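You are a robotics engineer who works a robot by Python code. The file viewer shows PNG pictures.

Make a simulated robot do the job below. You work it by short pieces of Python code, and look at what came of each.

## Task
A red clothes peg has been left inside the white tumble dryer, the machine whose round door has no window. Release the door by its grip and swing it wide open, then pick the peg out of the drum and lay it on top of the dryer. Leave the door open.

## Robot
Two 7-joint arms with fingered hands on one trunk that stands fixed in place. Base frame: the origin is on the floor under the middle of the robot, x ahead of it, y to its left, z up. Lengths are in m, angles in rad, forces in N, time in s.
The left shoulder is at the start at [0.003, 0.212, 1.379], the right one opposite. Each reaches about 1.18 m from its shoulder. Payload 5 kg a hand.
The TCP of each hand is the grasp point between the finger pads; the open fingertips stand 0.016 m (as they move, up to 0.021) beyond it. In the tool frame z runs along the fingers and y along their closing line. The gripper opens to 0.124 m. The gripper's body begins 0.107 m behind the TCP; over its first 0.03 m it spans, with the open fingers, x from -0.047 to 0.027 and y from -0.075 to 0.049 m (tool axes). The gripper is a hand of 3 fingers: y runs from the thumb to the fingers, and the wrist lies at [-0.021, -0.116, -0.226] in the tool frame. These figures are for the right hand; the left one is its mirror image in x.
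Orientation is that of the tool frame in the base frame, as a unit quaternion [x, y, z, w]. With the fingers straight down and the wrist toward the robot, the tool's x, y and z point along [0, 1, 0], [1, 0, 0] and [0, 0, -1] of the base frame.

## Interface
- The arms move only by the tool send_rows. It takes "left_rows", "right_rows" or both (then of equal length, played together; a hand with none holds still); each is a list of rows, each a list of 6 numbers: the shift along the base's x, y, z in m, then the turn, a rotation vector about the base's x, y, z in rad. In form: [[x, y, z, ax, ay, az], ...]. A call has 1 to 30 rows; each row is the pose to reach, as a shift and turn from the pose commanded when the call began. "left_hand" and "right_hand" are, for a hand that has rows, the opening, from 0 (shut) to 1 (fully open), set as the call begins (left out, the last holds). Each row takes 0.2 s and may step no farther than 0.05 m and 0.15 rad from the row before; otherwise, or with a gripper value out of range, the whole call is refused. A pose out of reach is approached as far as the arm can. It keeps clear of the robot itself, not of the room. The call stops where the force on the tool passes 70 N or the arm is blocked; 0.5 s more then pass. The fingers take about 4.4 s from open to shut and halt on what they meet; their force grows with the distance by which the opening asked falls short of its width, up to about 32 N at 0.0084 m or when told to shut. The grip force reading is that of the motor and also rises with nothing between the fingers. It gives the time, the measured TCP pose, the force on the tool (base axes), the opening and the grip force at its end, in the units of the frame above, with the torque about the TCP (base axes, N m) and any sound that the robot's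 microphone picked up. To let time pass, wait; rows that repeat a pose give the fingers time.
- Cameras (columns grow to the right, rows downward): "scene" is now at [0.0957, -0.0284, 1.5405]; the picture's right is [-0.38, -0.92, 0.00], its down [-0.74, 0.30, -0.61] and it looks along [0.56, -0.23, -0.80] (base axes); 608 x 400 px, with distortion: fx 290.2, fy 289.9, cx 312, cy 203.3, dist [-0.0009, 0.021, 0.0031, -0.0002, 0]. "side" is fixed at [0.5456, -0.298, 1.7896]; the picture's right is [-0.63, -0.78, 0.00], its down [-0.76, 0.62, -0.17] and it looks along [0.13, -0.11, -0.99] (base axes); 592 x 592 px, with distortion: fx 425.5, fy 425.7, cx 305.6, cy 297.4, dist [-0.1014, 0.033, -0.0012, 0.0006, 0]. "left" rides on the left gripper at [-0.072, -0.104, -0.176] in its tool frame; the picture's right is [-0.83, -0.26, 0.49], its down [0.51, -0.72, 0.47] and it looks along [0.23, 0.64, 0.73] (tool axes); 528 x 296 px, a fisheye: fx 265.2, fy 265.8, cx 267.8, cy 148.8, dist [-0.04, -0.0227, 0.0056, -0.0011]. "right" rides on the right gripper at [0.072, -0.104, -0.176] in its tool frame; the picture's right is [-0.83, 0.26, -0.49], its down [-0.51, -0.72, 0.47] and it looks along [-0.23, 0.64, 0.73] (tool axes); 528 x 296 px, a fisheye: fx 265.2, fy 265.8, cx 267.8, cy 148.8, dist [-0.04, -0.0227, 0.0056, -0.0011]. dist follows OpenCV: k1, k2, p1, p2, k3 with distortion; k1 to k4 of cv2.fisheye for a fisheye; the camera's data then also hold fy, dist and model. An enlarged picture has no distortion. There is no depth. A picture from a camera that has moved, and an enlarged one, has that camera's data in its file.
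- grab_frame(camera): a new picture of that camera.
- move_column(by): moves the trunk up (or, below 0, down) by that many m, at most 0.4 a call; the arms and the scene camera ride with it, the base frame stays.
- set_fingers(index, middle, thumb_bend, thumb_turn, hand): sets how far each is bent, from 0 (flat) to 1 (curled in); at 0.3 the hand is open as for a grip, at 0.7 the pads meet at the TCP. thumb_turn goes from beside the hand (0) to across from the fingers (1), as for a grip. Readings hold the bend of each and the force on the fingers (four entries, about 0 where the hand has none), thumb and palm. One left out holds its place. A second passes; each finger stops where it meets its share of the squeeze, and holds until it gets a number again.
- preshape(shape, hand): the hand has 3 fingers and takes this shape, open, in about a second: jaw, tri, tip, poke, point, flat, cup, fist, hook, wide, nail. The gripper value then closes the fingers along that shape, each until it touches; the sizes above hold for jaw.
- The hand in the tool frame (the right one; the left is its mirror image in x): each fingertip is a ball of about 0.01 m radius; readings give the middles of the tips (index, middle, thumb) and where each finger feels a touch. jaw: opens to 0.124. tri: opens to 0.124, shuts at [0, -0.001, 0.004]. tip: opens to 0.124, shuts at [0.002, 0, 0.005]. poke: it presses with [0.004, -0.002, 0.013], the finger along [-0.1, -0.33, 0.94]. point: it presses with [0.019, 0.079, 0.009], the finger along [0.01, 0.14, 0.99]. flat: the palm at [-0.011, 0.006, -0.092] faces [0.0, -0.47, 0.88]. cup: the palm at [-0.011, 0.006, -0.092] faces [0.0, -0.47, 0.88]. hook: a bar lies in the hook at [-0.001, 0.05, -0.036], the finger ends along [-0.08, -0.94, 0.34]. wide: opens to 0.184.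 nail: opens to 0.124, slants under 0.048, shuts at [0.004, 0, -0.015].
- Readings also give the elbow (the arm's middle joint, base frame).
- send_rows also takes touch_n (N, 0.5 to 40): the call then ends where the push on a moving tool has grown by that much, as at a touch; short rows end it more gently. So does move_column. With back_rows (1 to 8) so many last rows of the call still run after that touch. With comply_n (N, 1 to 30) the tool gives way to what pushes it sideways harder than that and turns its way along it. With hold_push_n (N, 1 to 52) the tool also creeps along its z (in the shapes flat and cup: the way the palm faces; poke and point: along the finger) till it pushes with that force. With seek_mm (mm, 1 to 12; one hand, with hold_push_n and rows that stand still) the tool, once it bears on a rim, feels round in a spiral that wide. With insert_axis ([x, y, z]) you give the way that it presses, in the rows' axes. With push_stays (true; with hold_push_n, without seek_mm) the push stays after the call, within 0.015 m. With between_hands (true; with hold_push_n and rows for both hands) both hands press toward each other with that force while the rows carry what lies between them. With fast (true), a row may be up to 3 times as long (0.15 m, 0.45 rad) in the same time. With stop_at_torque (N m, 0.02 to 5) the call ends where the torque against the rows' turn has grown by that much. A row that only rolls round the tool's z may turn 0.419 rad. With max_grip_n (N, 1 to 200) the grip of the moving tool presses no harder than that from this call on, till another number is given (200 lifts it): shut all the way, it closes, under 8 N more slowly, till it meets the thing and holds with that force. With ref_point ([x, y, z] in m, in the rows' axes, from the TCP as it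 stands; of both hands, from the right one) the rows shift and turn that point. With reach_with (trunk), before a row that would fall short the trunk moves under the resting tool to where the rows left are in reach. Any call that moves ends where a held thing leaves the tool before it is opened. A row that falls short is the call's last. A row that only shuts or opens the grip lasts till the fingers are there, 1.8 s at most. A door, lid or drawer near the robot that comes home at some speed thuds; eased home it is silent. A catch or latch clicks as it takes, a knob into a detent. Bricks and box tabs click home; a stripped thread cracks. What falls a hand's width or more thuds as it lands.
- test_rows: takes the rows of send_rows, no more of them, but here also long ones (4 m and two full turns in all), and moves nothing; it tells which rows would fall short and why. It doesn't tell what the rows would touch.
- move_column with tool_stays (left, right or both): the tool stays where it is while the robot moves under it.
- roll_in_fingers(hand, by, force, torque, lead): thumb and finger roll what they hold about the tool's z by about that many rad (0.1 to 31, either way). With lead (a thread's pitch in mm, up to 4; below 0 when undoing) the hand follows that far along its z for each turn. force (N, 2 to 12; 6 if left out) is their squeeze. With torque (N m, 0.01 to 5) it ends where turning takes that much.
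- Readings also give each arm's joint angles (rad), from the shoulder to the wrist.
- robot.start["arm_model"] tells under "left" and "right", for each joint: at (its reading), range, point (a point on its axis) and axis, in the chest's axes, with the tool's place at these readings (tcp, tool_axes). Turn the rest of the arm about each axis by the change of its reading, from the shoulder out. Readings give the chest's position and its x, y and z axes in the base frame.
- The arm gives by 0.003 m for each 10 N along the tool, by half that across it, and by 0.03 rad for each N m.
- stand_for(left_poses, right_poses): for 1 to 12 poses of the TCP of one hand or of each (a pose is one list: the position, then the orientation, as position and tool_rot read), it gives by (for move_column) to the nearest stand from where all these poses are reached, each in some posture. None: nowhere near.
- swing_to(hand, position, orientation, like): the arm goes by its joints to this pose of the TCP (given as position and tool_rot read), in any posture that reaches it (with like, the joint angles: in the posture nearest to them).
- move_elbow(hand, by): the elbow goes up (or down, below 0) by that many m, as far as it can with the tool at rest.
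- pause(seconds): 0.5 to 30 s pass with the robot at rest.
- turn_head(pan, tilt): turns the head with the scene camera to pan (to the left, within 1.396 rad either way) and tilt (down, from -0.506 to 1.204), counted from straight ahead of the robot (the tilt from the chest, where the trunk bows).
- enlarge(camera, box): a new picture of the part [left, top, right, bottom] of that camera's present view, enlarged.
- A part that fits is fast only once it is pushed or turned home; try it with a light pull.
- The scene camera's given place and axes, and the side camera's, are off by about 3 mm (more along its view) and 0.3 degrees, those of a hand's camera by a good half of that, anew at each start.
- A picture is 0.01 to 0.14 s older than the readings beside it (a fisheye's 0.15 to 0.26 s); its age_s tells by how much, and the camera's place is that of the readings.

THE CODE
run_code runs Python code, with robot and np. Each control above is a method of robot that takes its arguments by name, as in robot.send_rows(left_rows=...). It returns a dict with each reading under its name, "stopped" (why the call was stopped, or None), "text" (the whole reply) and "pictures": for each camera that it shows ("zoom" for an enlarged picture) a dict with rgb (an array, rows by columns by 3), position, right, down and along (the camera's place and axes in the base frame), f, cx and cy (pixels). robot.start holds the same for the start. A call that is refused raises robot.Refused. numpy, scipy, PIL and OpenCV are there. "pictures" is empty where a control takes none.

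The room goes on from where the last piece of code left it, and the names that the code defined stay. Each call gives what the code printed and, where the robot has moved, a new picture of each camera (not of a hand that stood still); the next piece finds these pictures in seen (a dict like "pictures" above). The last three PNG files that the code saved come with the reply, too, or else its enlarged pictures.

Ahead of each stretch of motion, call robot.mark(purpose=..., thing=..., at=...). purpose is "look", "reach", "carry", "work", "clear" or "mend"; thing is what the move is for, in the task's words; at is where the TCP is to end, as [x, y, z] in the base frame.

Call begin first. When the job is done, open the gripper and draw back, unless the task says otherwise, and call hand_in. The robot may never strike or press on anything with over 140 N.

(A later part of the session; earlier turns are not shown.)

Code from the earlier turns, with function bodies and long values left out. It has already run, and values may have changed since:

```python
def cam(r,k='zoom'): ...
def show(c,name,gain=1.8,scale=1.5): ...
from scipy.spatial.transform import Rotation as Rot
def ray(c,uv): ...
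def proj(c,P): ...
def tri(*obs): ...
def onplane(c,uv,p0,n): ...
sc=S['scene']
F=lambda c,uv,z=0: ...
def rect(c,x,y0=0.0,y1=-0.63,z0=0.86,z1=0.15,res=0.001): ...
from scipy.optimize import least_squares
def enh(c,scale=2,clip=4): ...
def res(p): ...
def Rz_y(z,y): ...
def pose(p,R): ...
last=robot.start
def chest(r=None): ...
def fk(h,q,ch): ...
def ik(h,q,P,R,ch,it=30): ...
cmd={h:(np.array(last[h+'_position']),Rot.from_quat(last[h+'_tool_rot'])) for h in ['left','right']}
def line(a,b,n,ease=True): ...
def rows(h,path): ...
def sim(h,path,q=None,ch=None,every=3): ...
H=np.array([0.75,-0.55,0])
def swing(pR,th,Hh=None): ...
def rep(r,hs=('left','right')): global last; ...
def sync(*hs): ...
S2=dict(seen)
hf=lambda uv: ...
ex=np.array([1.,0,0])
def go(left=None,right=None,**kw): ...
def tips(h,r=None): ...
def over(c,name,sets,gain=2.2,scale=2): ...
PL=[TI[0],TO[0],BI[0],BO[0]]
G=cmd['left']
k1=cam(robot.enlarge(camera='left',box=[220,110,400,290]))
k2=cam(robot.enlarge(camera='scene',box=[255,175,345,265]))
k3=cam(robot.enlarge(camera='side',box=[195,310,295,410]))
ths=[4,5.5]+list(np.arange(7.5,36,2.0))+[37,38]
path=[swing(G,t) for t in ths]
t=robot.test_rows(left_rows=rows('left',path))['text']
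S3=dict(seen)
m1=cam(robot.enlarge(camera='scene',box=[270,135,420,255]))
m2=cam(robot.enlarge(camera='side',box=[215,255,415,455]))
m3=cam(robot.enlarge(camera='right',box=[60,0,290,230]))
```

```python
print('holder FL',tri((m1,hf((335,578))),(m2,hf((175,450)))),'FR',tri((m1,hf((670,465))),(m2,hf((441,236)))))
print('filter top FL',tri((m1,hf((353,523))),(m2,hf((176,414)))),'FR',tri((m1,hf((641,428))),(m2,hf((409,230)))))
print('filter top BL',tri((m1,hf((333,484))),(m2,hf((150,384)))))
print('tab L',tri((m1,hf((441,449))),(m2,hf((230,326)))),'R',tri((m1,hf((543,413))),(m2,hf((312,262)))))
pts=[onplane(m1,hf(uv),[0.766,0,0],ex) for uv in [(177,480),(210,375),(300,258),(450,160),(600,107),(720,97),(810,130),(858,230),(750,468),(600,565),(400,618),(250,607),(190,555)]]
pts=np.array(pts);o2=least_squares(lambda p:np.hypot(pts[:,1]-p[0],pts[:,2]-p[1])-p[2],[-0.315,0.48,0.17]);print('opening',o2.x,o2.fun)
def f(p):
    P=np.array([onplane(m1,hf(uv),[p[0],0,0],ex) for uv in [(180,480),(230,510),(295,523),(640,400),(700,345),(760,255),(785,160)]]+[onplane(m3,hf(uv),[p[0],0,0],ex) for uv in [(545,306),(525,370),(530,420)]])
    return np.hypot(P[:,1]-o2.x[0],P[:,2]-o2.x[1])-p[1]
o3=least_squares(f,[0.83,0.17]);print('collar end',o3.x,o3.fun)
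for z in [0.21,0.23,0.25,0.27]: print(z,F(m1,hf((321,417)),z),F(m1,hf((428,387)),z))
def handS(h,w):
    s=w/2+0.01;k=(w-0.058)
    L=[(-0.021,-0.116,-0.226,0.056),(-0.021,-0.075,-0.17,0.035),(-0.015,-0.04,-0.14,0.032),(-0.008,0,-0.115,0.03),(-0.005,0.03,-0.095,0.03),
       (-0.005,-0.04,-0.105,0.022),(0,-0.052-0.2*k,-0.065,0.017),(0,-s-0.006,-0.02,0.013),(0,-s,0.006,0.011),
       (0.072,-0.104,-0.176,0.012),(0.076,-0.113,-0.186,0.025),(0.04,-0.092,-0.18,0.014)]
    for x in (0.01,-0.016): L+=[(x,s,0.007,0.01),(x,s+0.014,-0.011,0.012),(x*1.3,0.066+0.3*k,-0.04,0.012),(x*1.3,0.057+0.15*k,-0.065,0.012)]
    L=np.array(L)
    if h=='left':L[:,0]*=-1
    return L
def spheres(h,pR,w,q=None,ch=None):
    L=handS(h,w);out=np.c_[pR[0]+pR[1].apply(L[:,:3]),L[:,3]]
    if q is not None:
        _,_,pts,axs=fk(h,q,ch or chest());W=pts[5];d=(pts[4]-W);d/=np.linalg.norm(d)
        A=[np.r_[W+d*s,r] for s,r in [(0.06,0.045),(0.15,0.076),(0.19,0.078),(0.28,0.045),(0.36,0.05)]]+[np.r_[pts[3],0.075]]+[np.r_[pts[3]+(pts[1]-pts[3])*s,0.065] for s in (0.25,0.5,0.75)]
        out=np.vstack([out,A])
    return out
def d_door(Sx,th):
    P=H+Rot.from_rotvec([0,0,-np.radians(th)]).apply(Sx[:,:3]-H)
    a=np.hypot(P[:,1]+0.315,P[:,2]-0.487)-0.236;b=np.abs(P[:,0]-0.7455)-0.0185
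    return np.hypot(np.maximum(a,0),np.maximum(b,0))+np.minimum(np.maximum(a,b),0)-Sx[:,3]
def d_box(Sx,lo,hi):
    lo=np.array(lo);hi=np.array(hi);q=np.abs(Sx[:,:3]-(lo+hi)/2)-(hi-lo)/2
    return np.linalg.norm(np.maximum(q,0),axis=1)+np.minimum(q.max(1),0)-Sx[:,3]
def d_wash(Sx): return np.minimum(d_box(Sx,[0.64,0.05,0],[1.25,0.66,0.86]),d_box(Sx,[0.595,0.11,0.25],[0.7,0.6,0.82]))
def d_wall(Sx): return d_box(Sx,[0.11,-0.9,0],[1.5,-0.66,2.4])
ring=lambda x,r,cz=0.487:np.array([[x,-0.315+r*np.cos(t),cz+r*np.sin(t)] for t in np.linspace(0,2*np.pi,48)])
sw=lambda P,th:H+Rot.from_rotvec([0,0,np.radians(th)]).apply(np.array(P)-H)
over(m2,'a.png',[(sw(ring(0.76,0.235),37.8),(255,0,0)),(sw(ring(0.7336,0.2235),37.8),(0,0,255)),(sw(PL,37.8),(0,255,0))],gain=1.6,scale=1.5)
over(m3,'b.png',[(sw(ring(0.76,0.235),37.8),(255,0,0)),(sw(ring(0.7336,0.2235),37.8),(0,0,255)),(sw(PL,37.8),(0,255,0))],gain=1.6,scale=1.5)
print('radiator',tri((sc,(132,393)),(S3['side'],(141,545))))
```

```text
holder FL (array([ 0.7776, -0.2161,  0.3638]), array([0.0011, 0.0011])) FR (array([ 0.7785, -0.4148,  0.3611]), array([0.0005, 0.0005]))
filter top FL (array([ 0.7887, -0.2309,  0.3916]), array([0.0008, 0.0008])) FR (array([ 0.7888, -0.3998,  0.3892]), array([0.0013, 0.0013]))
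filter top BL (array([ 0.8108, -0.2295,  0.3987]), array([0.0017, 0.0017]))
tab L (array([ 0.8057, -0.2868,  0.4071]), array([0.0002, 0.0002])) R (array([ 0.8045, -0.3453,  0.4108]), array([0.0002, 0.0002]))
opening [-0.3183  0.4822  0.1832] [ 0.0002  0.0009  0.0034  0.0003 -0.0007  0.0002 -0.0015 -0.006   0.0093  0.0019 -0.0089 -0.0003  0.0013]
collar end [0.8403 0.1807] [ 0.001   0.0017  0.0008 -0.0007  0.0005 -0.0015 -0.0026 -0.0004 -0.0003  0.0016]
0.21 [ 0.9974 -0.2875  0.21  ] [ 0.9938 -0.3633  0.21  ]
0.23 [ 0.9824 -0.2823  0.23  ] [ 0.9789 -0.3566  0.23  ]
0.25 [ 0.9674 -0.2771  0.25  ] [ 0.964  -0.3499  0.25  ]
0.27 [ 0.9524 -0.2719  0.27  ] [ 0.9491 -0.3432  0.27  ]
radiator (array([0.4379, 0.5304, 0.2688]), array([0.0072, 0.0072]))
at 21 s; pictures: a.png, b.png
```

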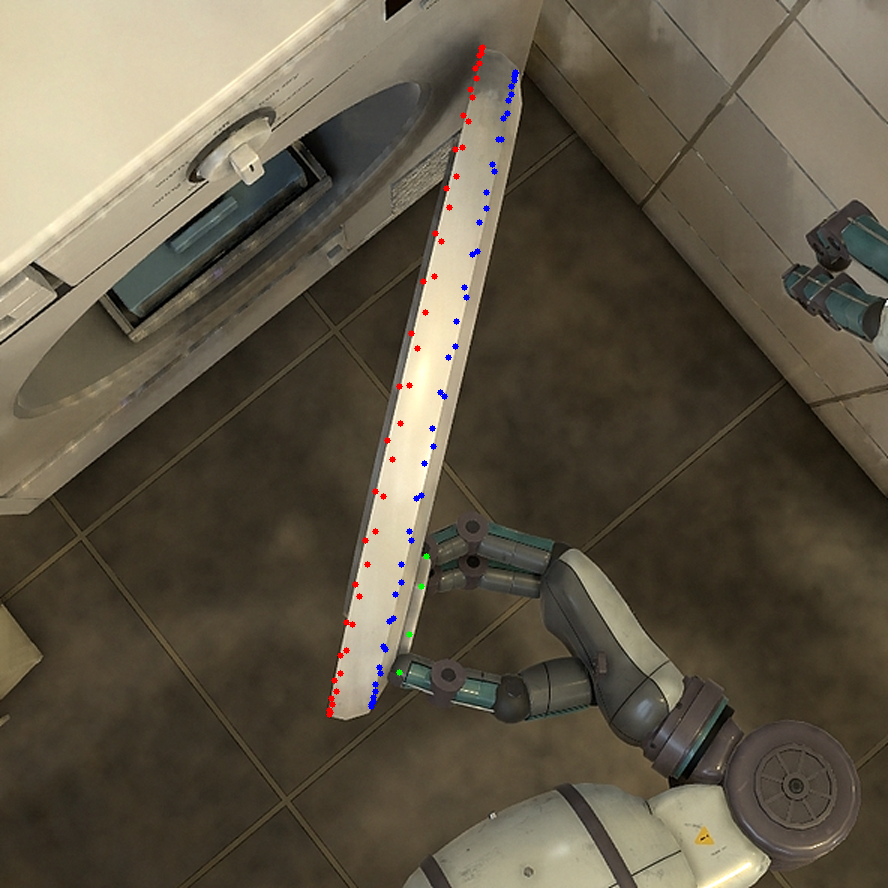

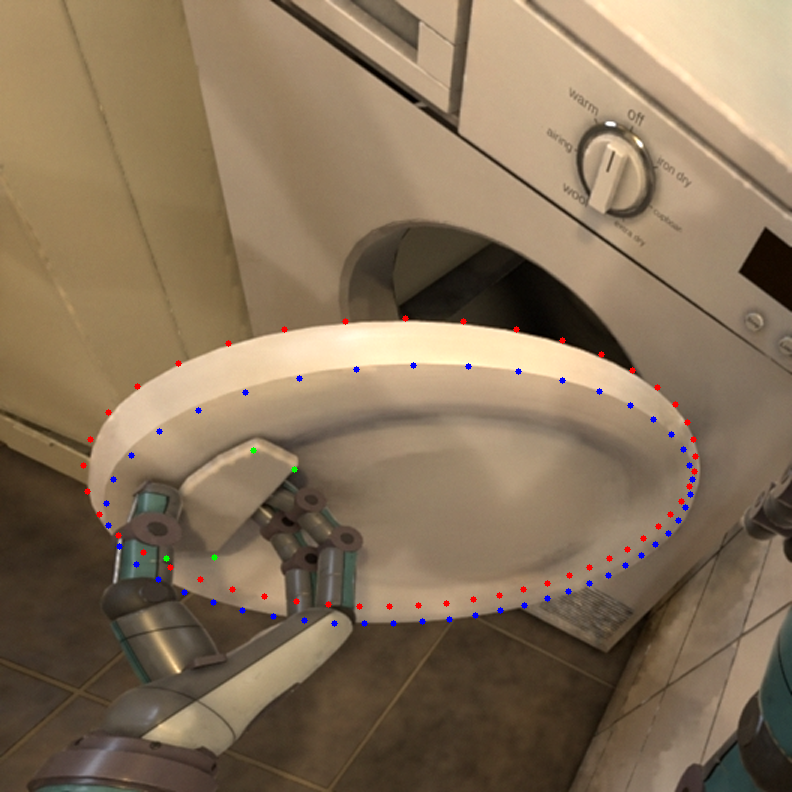

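```python
from scipy.interpolate import PchipInterpolator, CubicSpline
from scipy.optimize import brentq
th0=37.8
Gd=swing(cmd['left'],-th0);print(Gd[0])
def dpose(x,y,yaw,th): return swing((np.array([x,y,Gd[0][2]]),Rot.from_rotvec([0,0,np.radians(yaw)])*Gd[1]),th)
K=np.array([[Gd[0][0],Gd[0][1],0],[0.685,-0.153,-1],[0.668,-0.08,-18],[0.70,0.005,-40],[0.80,0.0,-65],[0.865,-0.08,-84],[0.865,-0.16,-95]])
sp=CubicSpline([0,2.5,6.5,10.5,14,17.5,21],K,bc_type='natural')
round_=[dpose(*sp(i),th0) for i in range(1,22)]
def pushpose(th):
    s=(th-th0)/(92-th0);yaw=-97+(-160+97)*s;y=-0.17+0.03*s
    x=brentq(lambda x:d_door(spheres('left',dpose(x,y,yaw,th),0.065),th).min(),0.762,0.95)
    return dpose(x,y,yaw,th)
ss=np.linspace(0,1,23);thp=th0+(90-th0)*(0.15*ss+0.85*ss*ss*(3-2*ss))
push=[pushpose(t) for t in thp]
q=last['left_joint angles']
for i,(pR,th) in enumerate(zip(round_+push,[th0]*21+list(thp))):
    q,e=ik('left',q,*pR,chest());Sx=spheres('left',pR,0.065,q);dd=d_door(Sx,th)
    print(i,'%.0f'%th,pR[0].round(3),'door %.3f (%d) wash %.3f e %.3f'%(dd.min(),dd.argmin(),d_wash(Sx).min(),e),'elb',Sx[-4,:3].round(2),'wr',Sx[0,:3].round(2))
print(robot.test_rows(left_rows=rows('left',(round_+push)[1::2]))['text'])
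```

```text
[ 0.7194 -0.1522  0.5566]
0 38 [ 0.472 -0.266  0.557] door -0.004 (16) wash 0.213 e 0.001 elb [0.31 0.05 0.67] wr [ 0.25 -0.38  0.6 ]
1 38 [ 0.461 -0.274  0.557] door 0.010 (16) wash 0.224 e 0.000 elb [0.3  0.05 0.67] wr [ 0.24 -0.39  0.6 ]
2 38 [ 0.449 -0.276  0.557] door 0.022 (12) wash 0.225 e 0.000 elb [0.3  0.05 0.67] wr [ 0.22 -0.38  0.6 ]
3 38 [ 0.435 -0.269  0.557] door 0.031 (12) wash 0.219 e 0.000 elb [0.3  0.07 0.66] wr [ 0.2  -0.36  0.6 ]
4 38 [ 0.42  -0.256  0.557] door 0.037 (12) wash 0.211 e 0.000 elb [0.31 0.09 0.66] wr [ 0.18 -0.33  0.6 ]
5 38 [ 0.405 -0.239  0.557] door 0.042 (12) wash 0.202 e 0.000 elb [0.32 0.12 0.66] wr [ 0.16 -0.29  0.6 ]
6 38 [ 0.39  -0.219  0.557] door 0.045 (12) wash 0.193 e 0.000 elb [0.33 0.15 0.66] wr [ 0.14 -0.25  0.6 ]
7 38 [ 0.377 -0.198  0.557] door 0.045 (12) wash 0.183 e 0.000 elb [0.34 0.18 0.66] wr [ 0.13 -0.2   0.6 ]
8 38 [ 0.368 -0.176  0.557] door 0.048 (12) wash 0.170 e 0.000 elb [0.35 0.22 0.66] wr [ 0.12 -0.16  0.6 ]
9 38 [ 0.367 -0.153  0.557] door 0.052 (12) wash 0.153 e 0.000 elb [0.37 0.25 0.68] wr [ 0.12 -0.11  0.6 ]
10 38 [ 0.376 -0.131  0.557] door 0.053 (12) wash 0.129 e 0.000 elb [0.39 0.29 0.7 ] wr [ 0.14 -0.06  0.6 ]
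11 38 [ 0.396 -0.111  0.557] door 0.052 (16) wash 0.100 e 0.000 elb [0.42 0.33 0.74] wr [ 0.17 -0.01  0.6 ]
12 38 [ 0.422 -0.094  0.557] door 0.051 (16) wash 0.073 e 0.000 elb [0.45 0.36 0.78] wr [0.21 0.03 0.6 ]
13 38 [ 0.452 -0.085  0.557] door 0.044 (16) wash 0.049 e 0.000 elb [0.47 0.39 0.82] wr [0.26 0.07 0.6 ]
14 38 [ 0.484 -0.084  0.557] door 0.035 (17) wash 0.040 e 0.000 elb [0.49 0.4  0.86] wr [0.31 0.09 0.6 ]
15 38 [ 0.514 -0.09   0.557] door 0.026 (17) wash 0.043 e 0.000 elb [0.5  0.4  0.89] wr [0.35 0.1  0.6 ]
16 38 [ 0.541 -0.101  0.557] door 0.023 (18) wash 0.031 e 0.000 elb [0.52 0.4  0.92] wr [0.4 0.1 0.6]
17 38 [ 0.563 -0.116  0.557] door 0.016 (18) wash 0.021 e 0.000 elb [0.53 0.38 0.93] wr [0.43 0.1  0.6 ]
18 38 [ 0.579 -0.133  0.557] door 0.017 (18) wash 0.010 e 0.000 elb [0.53 0.37 0.94] wr [0.46 0.09 0.6 ]
19 38 [ 0.591 -0.152  0.557] door 0.017 (18) wash -0.007 e 0.000 elb [0.54 0.35 0.95] wr [0.49 0.08 0.6 ]
20 38 [ 0.602 -0.171  0.557] door 0.014 (18) wash -0.023 e 0.000 elb [0.55 0.33 0.95] wr [0.51 0.06 0.6 ]
21 38 [ 0.596 -0.189  0.557] door 0.000 (18) wash -0.026 e 0.000 elb [0.55 0.32 0.95] wr [0.51 0.05 0.6 ]
22 38 [ 0.591 -0.19   0.557] door -0.000 (18) wash -0.023 e 0.000 elb [0.55 0.32 0.95] wr [0.51 0.05 0.6 ]
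23 40 [ 0.583 -0.194  0.557] door -0.000 (18) wash -0.019 e 0.000 elb [0.55 0.32 0.95] wr [0.5  0.04 0.6 ]
24 41 [ 0.572 -0.198  0.557] door -0.000 (18) wash -0.013 e 0.000 elb [0.55 0.32 0.94] wr [0.49 0.04 0.6 ]
25 43 [ 0.558 -0.205  0.557] door -0.000 (18) wash -0.005 e 0.000 elb [0.55 0.31 0.94] wr [0.48 0.03 0.6 ]
26 45 [ 0.542 -0.214  0.557] door 0.000 (18) wash 0.003 e 0.000 elb [0.55 0.31 0.93] wr [0.46 0.02 0.6 ]
27 48 [ 0.524 -0.224  0.557] door -0.000 (18) wash 0.001 e 0.000 elb [0.55 0.3  0.92] wr [0.45 0.01 0.6 ]
28 51 [ 0.505 -0.237  0.557] door -0.000 (18) wash 0.000 e 0.000 elb [0.55 0.29 0.92] wr [0.43 0.   0.6 ]
29 54 [ 0.485 -0.253  0.557] door -0.000 (18) wash 0.001 e 0.000 elb [0.55 0.28 0.91] wr [ 0.41 -0.01  0.6 ]
30 57 [ 0.466 -0.27   0.557] door 0.000 (18) wash 0.004 e 0.000 elb [0.54 0.26 0.9 ] wr [ 0.39 -0.03  0.6 ]
31 61 [ 0.446 -0.29   0.557] door -0.000 (18) wash 0.009 e 0.000 elb [0.54 0.25 0.89] wr [ 0.38 -0.05  0.6 ]
32 64 [ 0.428 -0.31   0.557] door -0.000 (17) wash 0.006 e 0.000 elb [0.54 0.23 0.88] wr [ 0.36 -0.07  0.6 ]
33 67 [ 0.412 -0.331  0.557] door -0.000 (17) wash 0.003 e 0.000 elb [0.54 0.21 0.87] wr [ 0.35 -0.09  0.6 ]
34 71 [ 0.397 -0.353  0.557] door -0.000 (17) wash 0.002 e 0.000 elb [0.53 0.19 0.86] wr [ 0.33 -0.11  0.6 ]
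35 74 [ 0.384 -0.375  0.557] door -0.000 (17) wash 0.003 e 0.000 elb [0.53 0.17 0.86] wr [ 0.32 -0.13  0.6 ]
36 77 [ 0.373 -0.397  0.557] door -0.000 (17) wash 0.005 e 0.000 elb [0.52 0.15 0.85] wr [ 0.31 -0.15  0.6 ]
37 80 [ 0.364 -0.418  0.557] door -0.000 (16) wash 0.008 e 0.000 elb [0.52 0.13 0.85] wr [ 0.31 -0.17  0.6 ]
38 82 [ 0.357 -0.437  0.557] door -0.000 (16) wash 0.012 e 0.000 elb [0.51 0.11 0.85] wr [ 0.3  -0.19  0.6 ]
39 85 [ 0.351 -0.454  0.557] door -0.000 (16) wash 0.017 e 0.000 elb [0.51 0.1  0.84] wr [ 0.3  -0.21  0.6 ]
40 87 [ 0.347 -0.469  0.557] door -0.000 (16) wash 0.023 e 0.000 elb [0.5  0.09 0.84] wr [ 0.29 -0.22  0.6 ]
41 88 [ 0.344 -0.481  0.557] door -0.000 (16) wash 0.029 e 0.000 elb [0.5  0.08 0.84] wr [ 0.29 -0.24  0.6 ]
42 89 [ 0.342 -0.49   0.557] door -0.000 (16) wash 0.034 e 0.000 elb [0.5  0.07 0.84] wr [ 0.29 -0.24  0.6 ]
43 90 [ 0.341 -0.495  0.557] door -0.000 (16) wash 0.037 e 0.000 elb [0.49 0.07 0.84] wr [ 0.29 -0.25  0.6 ]
left hand would fall short: row 5, 6, 7, 8, 9, 10, 11, 12, 13, 14, 15, 16, 17, 18, 19 (row 5: the arm would meet the robot's body; short by 0.042 m and 0.192 rad; another posture of the arm reaches the last pose; with reach_with the robot looks for a place from which the rows are in reach)
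left fingertips at the last pose, as now bent (base frame): [[0.329, -0.512, 0.54], [0.319, -0.516, 0.561], [0.366, -0.484, 0.569]]
at 21 s; pictures: scene, side
```

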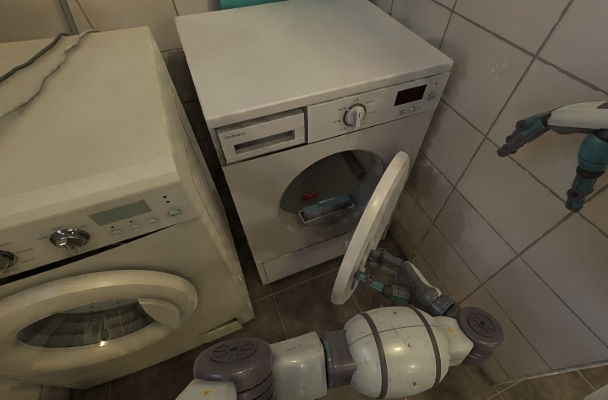

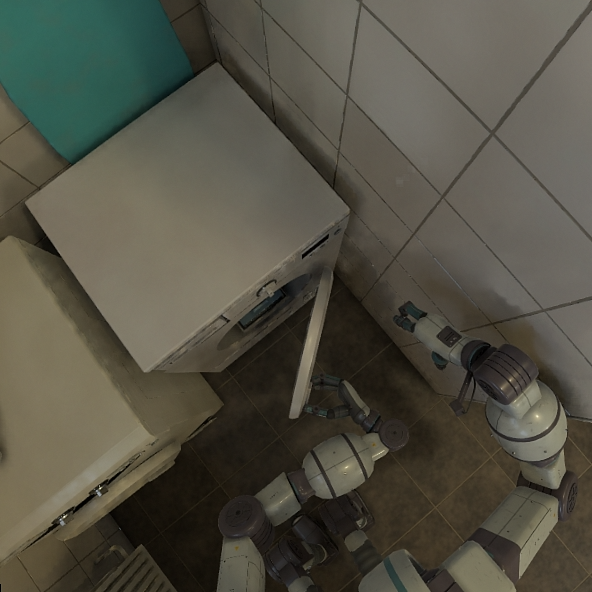

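```python
ft=np.array([0.003,0.042,0.007])
def fpose(x,y,z,yaw,th):
    R=Rot.from_rotvec([0,0,np.radians(yaw)])*Gd[1]
    return swing((np.array([x,y,z])-R.apply(ft),R),th)
f0=Gd[0]+Gd[1].apply(ft);print(f0)
K=np.array([[*f0,0],[0.70,-0.185,0.553,-2],[0.695,-0.135,0.575,-24],[0.712,-0.08,0.58,-48],[0.762,-0.062,0.575,-62],[0.805,-0.10,0.565,-70],[0.822,-0.16,0.555,-76]])
sp=CubicSpline([0,2.5,6.5,10.5,13.5,16.5,19],K,bc_type='natural')
round_=[fpose(*sp(i),th0) for i in range(1,20)]
def pushpose(th):
    s=(th-th0)/(92-th0);yaw=-80+(-155+80)*s;y=-0.175+0.03*s;z=0.553
    x=brentq(lambda x:d_door(spheres('left',fpose(x,y,z,yaw,th),0.065),th).min(),0.755,0.95)
    return fpose(x,y,z,yaw,th)
push=[pushpose(t) for t in thp]
q=last['left_joint angles']
for i,(pR,th) in enumerate(zip(round_+push,[th0]*len(round_)+list(thp))):
    q,e=ik('left',q,*pR,chest());Sx=spheres('left',pR,0.065,q);dd=d_door(Sx,th)
    print(i,'%.0f'%th,pR[0].round(3),'door %.3f (%d) wash %.3f e %.3f'%(dd.min(),dd.argmin(),d_wash(Sx).min(),e),'elb',Sx[-4,:3].round(2),'wr',Sx[0,:3].round(2))
print(robot.test_rows(left_rows=rows('left',round_+push[2::2]))['text'])
```

```text
[ 0.7356 -0.189   0.5423]
0 38 [ 0.469 -0.265  0.56 ] door -0.002 (16) wash 0.215 e 0.001 elb [0.31 0.06 0.67] wr [ 0.25 -0.38  0.61]
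1 38 [ 0.457 -0.271  0.565] door 0.012 (12) wash 0.224 e 0.000 elb [0.3  0.05 0.67] wr [ 0.23 -0.38  0.61]
2 38 [ 0.448 -0.27   0.57 ] door 0.020 (12) wash 0.220 e 0.000 elb [0.3  0.06 0.67] wr [ 0.22 -0.37  0.62]
3 38 [ 0.44  -0.262  0.576] door 0.024 (12) wash 0.208 e 0.000 elb [0.31 0.09 0.66] wr [ 0.2  -0.34  0.62]
4 38 [ 0.435 -0.248  0.582] door 0.023 (12) wash 0.193 e 0.000 elb [0.33 0.12 0.66] wr [ 0.19 -0.3   0.63]
5 38 [ 0.43  -0.232  0.587] door 0.021 (12) wash 0.177 e 0.000 elb [0.34 0.15 0.67] wr [ 0.18 -0.26  0.63]
6 38 [ 0.425 -0.216  0.591] door 0.019 (12) wash 0.160 e 0.000 elb [0.36 0.19 0.67] wr [ 0.17 -0.21  0.64]
7 38 [ 0.421 -0.201  0.593] door 0.017 (12) wash 0.144 e 0.000 elb [0.38 0.22 0.68] wr [ 0.17 -0.17  0.64]
8 38 [ 0.419 -0.187  0.595] door 0.013 (12) wash 0.129 e 0.000 elb [0.39 0.25 0.69] wr [ 0.17 -0.13  0.64]
9 38 [ 0.42  -0.171  0.595] door 0.009 (12) wash 0.113 e 0.000 elb [0.41 0.28 0.71] wr [ 0.18 -0.09  0.64]
10 38 [ 0.426 -0.154  0.594] door 0.011 (12) wash 0.097 e 0.000 elb [0.42 0.32 0.73] wr [ 0.2  -0.05  0.64]
11 38 [ 0.437 -0.137  0.592] door 0.018 (12) wash 0.082 e 0.000 elb [0.44 0.35 0.76] wr [ 0.22 -0.02  0.64]
12 38 [ 0.452 -0.122  0.591] door 0.021 (12) wash 0.070 e 0.000 elb [0.45 0.38 0.79] wr [0.24 0.01 0.64]
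13 38 [ 0.47  -0.113  0.588] door 0.019 (13) wash 0.060 e 0.000 elb [0.46 0.39 0.81] wr [0.27 0.04 0.64]
14 38 [ 0.491 -0.112  0.585] door 0.011 (13) wash 0.052 e 0.000 elb [0.47 0.4  0.83] wr [0.3  0.05 0.63]
15 38 [ 0.513 -0.116  0.581] door 0.001 (17) wash 0.046 e 0.000 elb [0.48 0.4  0.85] wr [0.33 0.05 0.63]
16 38 [ 0.535 -0.127  0.577] door -0.006 (18) wash 0.040 e 0.000 elb [0.49 0.4  0.86] wr [0.36 0.05 0.62]
17 38 [ 0.556 -0.142  0.573] door -0.009 (18) wash 0.035 e 0.000 elb [0.5  0.39 0.87] wr [0.38 0.04 0.62]
18 38 [ 0.578 -0.159  0.569] door -0.005 (19) wash 0.031 e 0.000 elb [0.5  0.38 0.87] wr [0.41 0.03 0.62]
19 38 [ 0.591 -0.171  0.567] door 0.000 (19) wash 0.023 e 0.000 elb [0.51 0.37 0.88] wr [0.44 0.03 0.61]
20 38 [ 0.586 -0.173  0.567] door 0.000 (19) wash 0.024 e 0.000 elb [0.51 0.37 0.88] wr [0.44 0.03 0.61]
21 40 [ 0.579 -0.177  0.567] door -0.000 (18) wash 0.025 e 0.000 elb [0.51 0.37 0.88] wr [0.43 0.03 0.61]
22 41 [ 0.568 -0.182  0.567] door 0.000 (18) wash 0.027 e 0.000 elb [0.51 0.37 0.88] wr [0.42 0.02 0.61]
23 43 [ 0.556 -0.19   0.567] door -0.000 (18) wash 0.025 e 0.000 elb [0.51 0.36 0.87] wr [0.41 0.02 0.61]
24 45 [ 0.541 -0.199  0.567] door 0.000 (18) wash 0.022 e 0.000 elb [0.51 0.35 0.87] wr [0.4  0.01 0.61]
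25 48 [ 0.525 -0.211  0.567] door -0.000 (18) wash 0.019 e 0.000 elb [0.51 0.34 0.86] wr [ 0.39 -0.    0.61]
26 51 [ 0.507 -0.225  0.567] door -0.000 (18) wash 0.016 e 0.000 elb [0.51 0.33 0.86] wr [ 0.37 -0.01  0.61]
27 54 [ 0.49  -0.242  0.567] door -0.000 (18) wash 0.013 e 0.000 elb [0.51 0.32 0.85] wr [ 0.36 -0.03  0.61]
28 57 [ 0.472 -0.26   0.567] door -0.000 (18) wash 0.011 e 0.000 elb [0.51 0.3  0.84] wr [ 0.35 -0.04  0.61]
29 61 [ 0.455 -0.281  0.567] door -0.000 (18) wash 0.009 e 0.000 elb [0.51 0.28 0.84] wr [ 0.34 -0.06  0.61]
30 64 [ 0.439 -0.303  0.567] door -0.000 (18) wash 0.009 e 0.000 elb [0.51 0.26 0.83] wr [ 0.33 -0.08  0.61]
31 67 [ 0.425 -0.327  0.567] door -0.000 (18) wash 0.010 e 0.000 elb [0.51 0.24 0.82] wr [ 0.32 -0.1   0.61]
32 71 [ 0.412 -0.351  0.567] door -0.000 (17) wash 0.012 e 0.000 elb [0.51 0.21 0.82] wr [ 0.31 -0.12  0.61]
33 74 [ 0.402 -0.374  0.567] door -0.000 (17) wash 0.014 e 0.000 elb [0.51 0.19 0.82] wr [ 0.3  -0.14  0.61]
34 77 [ 0.393 -0.395  0.567] door -0.000 (17) wash 0.017 e 0.000 elb [0.5  0.17 0.82] wr [ 0.3  -0.16  0.61]
35 80 [ 0.386 -0.417  0.567] door -0.000 (17) wash 0.020 e 0.000 elb [0.5  0.16 0.81] wr [ 0.3  -0.18  0.61]
36 82 [ 0.381 -0.436  0.567] door -0.000 (17) wash 0.023 e 0.000 elb [0.5  0.14 0.81] wr [ 0.3  -0.2   0.61]
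37 85 [ 0.377 -0.453  0.567] door 0.000 (16) wash 0.026 e 0.000 elb [0.49 0.13 0.81] wr [ 0.3  -0.22  0.61]
38 87 [ 0.375 -0.467  0.567] door -0.000 (16) wash 0.028 e 0.000 elb [0.49 0.11 0.81] wr [ 0.3  -0.23  0.61]
39 88 [ 0.373 -0.479  0.567] door -0.000 (16) wash 0.031 e 0.000 elb [0.49 0.11 0.81] wr [ 0.3  -0.24  0.61]
40 89 [ 0.372 -0.487  0.567] door -0.000 (16) wash 0.033 e 0.000 elb [0.49 0.1  0.81] wr [ 0.3  -0.25  0.61]
41 90 [ 0.371 -0.492  0.567] door -0.000 (16) wash 0.034 e 0.000 elb [0.49 0.1  0.81] wr [ 0.3  -0.25  0.61]
every row is in reach
left fingertips at the last pose, as now bent (base frame): [[0.361, -0.51, 0.551], [0.352, -0.515, 0.572], [0.395, -0.478, 0.58]]
at 21 s; pictures: scene, side
```

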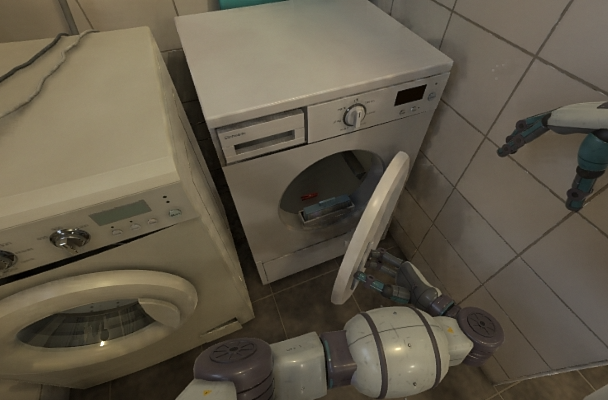

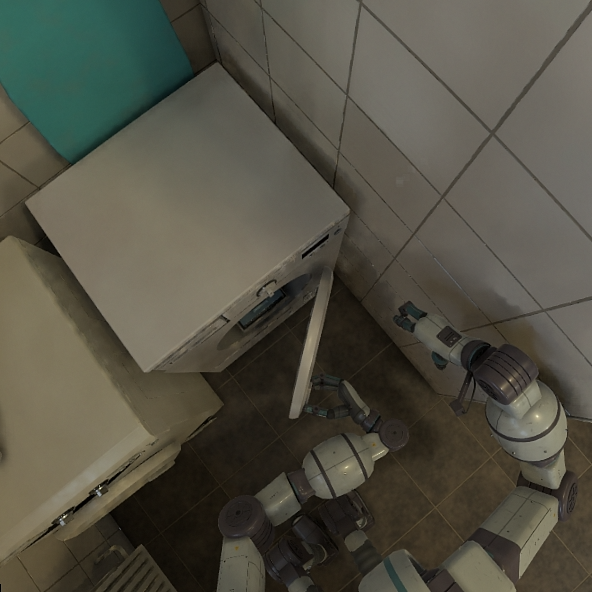

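```python
K=np.array([[*f0,0],[0.70,-0.186,0.553,-2],[0.693,-0.13,0.58,-25],[0.712,-0.072,0.587,-49],[0.768,-0.055,0.578,-64],[0.818,-0.10,0.565,-73],[0.836,-0.16,0.555,-79]])
sp=CubicSpline([0,2.5,6.5,10.5,13.5,16.5,19],K,bc_type='natural')
round_=[fpose(*sp(i),th0) for i in range(1,20)]
print([round(float(d_door(spheres('left',p,0.065),th0).min()),3) for p in round_])
t=robot.test_rows(left_rows=rows('left',round_+push[2::2]))['text'];print(t)
if t.startswith('every'):
    robot.mark(purpose='clear',thing='the grip of the dryer door',at=list(map(float,cmd['left'][0])))
    r=go(left=[cmd['left']],left_hand=0.52)
    if np.linalg.norm(r['left_force'])<6 and r['left_width']>0.055:
        robot.mark(purpose='reach',thing='the dryer door',at=list(map(float,round_[-1][0])))
        r=go(left=round_)
        m2=cam(robot.enlarge(camera='side',box=[60,250,400,590]));over(m2,'a.png',[(sw(ring(0.76,0.235),37.8),(255,0,0))],gain=1.8,scale=1.8)
```

```text
[-0.002, 0.012, 0.021, 0.024, 0.024, 0.023, 0.021, 0.019, 0.016, 0.016, 0.021, 0.027, 0.03, 0.026, 0.018, 0.013, 0.0, 0.006, 0.012]
every row is in reach
left fingertips at the last pose, as now bent (base frame): [[0.361, -0.51, 0.551], [0.352, -0.515, 0.572], [0.395, -0.478, 0.58]]
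t 22.6 stopped None chest [0.0861, -0.0005, 1.0873] [0.8013, 0.0, -0.5982] [-0.263, 0.301]
left {'position': [0.4829, -0.2559, 0.5578], 'tool_rot': [0.66, 0.14, 0.59, -0.442], 'force': [-0.1, 0.1, 0.2], 'mean force': [-0.15, 0.6, -0.42], 'wrist_torque': [0.01, 0.01, -0.01], 'width': 0.0645, 'finger_force': 0.0, 'shape': 'jaw', 'bend': [0.49, 0.49, 0.49, 1.0], 'finger forces': [0.1, 0.0, 0.0, 0.0, 0.0, 0.0], 'fingertips': [[-0.0084, 0.0417, 0.0052], [0.0156, 0.0425, 0.0055], [-0.0003, -0.0438, 0.0044]], 'joint angles': [1.176, -0.239, -1.801, 1.36, -0.745, -2.009, -0.209], 'elbow': [0.3276, 0.0646, 0.6804], "joints allow a turn about the tool's z of": [0.873, -1.571]}
left off [ 0.0009 -0.0015  0.0012] [-0.0022  0.0007 -0.0132]
t 26.1 stopped stopped in row 16 (left hand): the arm was blocked; the commanded pose is now the measured one chest [0.0862, -0.0009, 1.0868] [0.8011, 0.0003, -0.5985] [-0.263, 0.301]
left {'position': [0.4766, -0.1077, 0.5901], 'tool_rot': [0.631, -0.241, 0.736, -0.046], 'force': [0.0, -0.8, 0.5], 'wrist_torque': [0.03, -0.03, 0.02], 'width': 0.0646, 'finger_force': 0.0, 'shape': 'jaw', 'bend': [0.49, 0.49, 0.49, 1.0], 'finger forces': [0.0, 0.0, 0.0, 0.0, 0.0, 0.1], 'fingertips': [[-0.0084, 0.0417, 0.0052], [0.0156, 0.0425, 0.0055], [-0.0003, -0.0438, 0.0044]], 'joint angles': [1.368, 0.642, -1.941, 2.157, -1.031, -0.876, -0.26], 'elbow': [0.3586, 0.4716, 0.765], "joints allow a turn about the tool's z of": [2.618, -3.142]}
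{'the left forearm leant on something, up to 35 N': '', 'stops so far': 1, 'stopped in row 16 (left hand)': 'the arm was blocked; the commanded pose is now the measured one'}
left off [-0.1144  0.0431  0.0208] [-0.0058  0.0057  0.2106]
at 26 s; pictures: scene, left, side, a.png
```

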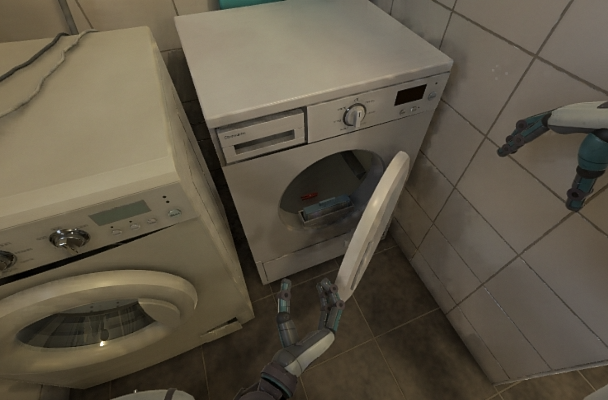

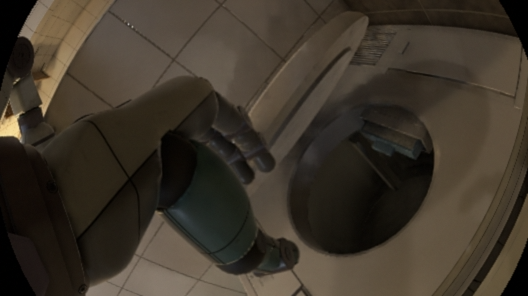

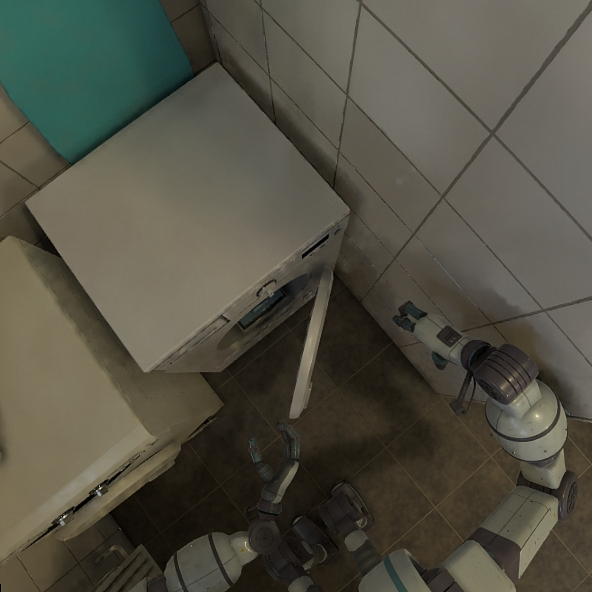

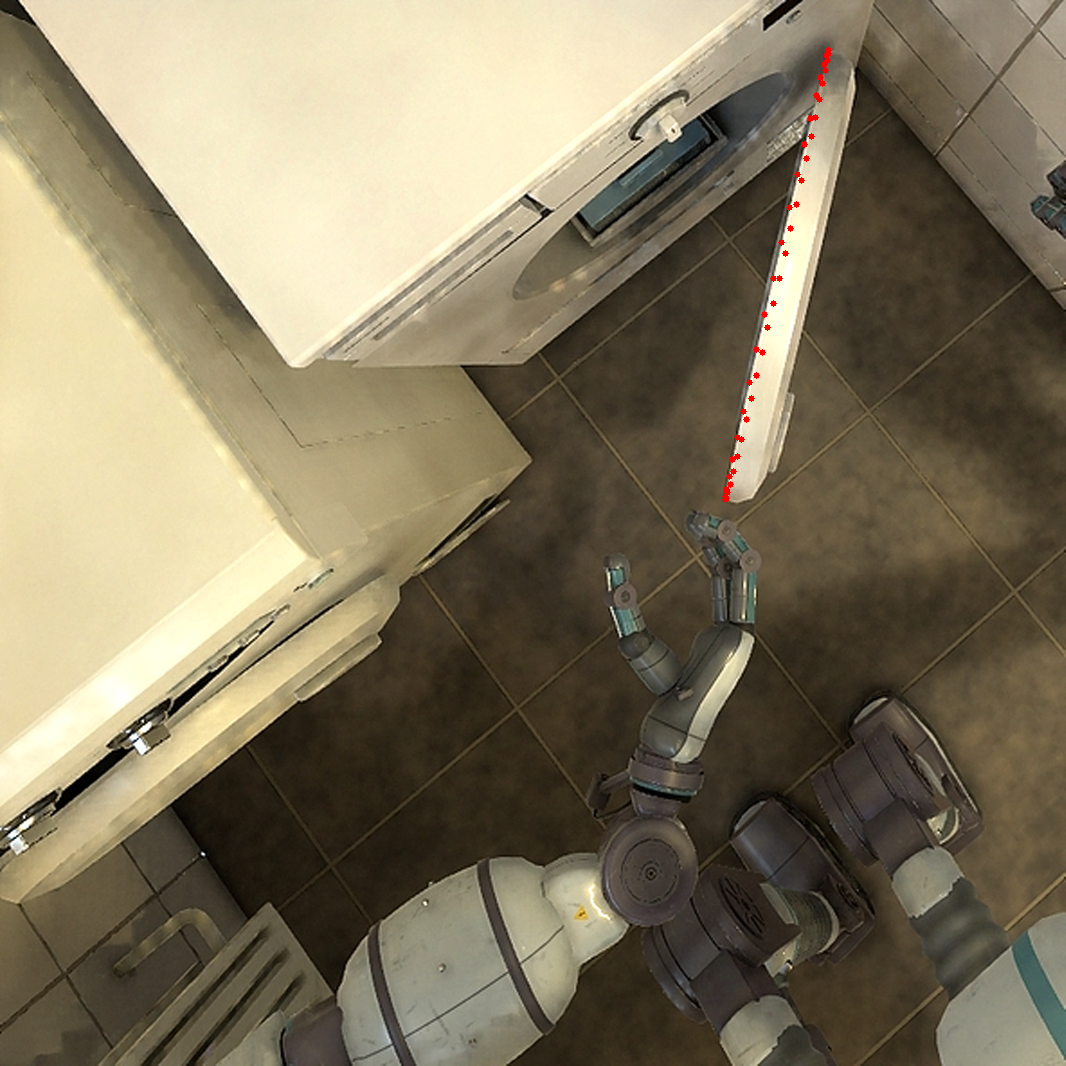

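```python
print(r['text'][-600:])
c=cam(robot.enlarge(camera='side',box=[70,492,170,592]));show(c,'a.png',2.4,1.5);cr=c
ca=None
for z in [0.1,0.15,0.2,0.3,0.5,0.7]: print(z,F(cr,(0,0),z)*0+F(S3['side'],(141.5,544.5),z),F(sc,(135,396),z),F(sc,(0,379),z))
show(S2['scene'],'b.png',2.4,2)
show(S3['side'],'c.png',2.4,2)
```

```text
.0032], [-0.0158, 0.0723, 0.0045], [0.0002, -0.0721, 0.002]]
right_joint angles: [0.155, 0.749, 0.995, 2.368, 1.164, -1.623, 0.059]
right_elbow: [-0.0334, -0.5569, 0.7735]
left joints allow a turn about the tool's z of: [2.618, -3.142]
the left forearm leant on something, up to 35 N
trunk travel left (down, up): [-0.263, 0.301]
chest position: [0.0862, -0.0009, 1.0868]
chest axes: [[0.8011, 0.0003, -0.5985], [0.0, 1.0, 0.0004], [0.5985, -0.0003, 0.8011]]
head pan, tilt: [-0.393, 0.92]
stops so far: 1
stopped in row 16 (left hand): the arm was blocked; the commanded pose is now the measured one
0.1 [0.4246 0.6109 0.1   ] [0.4705 0.6022 0.1   ] [0.7614 1.0986 0.1   ]
0.15 [0.4282 0.584  0.15  ] [0.4575 0.5803 0.15  ] [0.7383 1.0595 0.15  ]
0.2 [0.4318 0.5571 0.2   ] [0.4444 0.5584 0.2   ] [0.7152 1.0204 0.2   ]
0.3 [0.4389 0.5033 0.3   ] [0.4184 0.5146 0.3   ] [0.6689 0.9421 0.3   ]
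0.5 [0.4533 0.3957 0.5   ] [0.3664 0.4271 0.5   ] [0.5765 0.7857 0.5   ]
0.7 [0.4676 0.2881 0.7   ] [0.3144 0.3395 0.7   ] [0.4841 0.6292 0.7   ]
at 26 s; pictures: a.png, b.png, c.png
```

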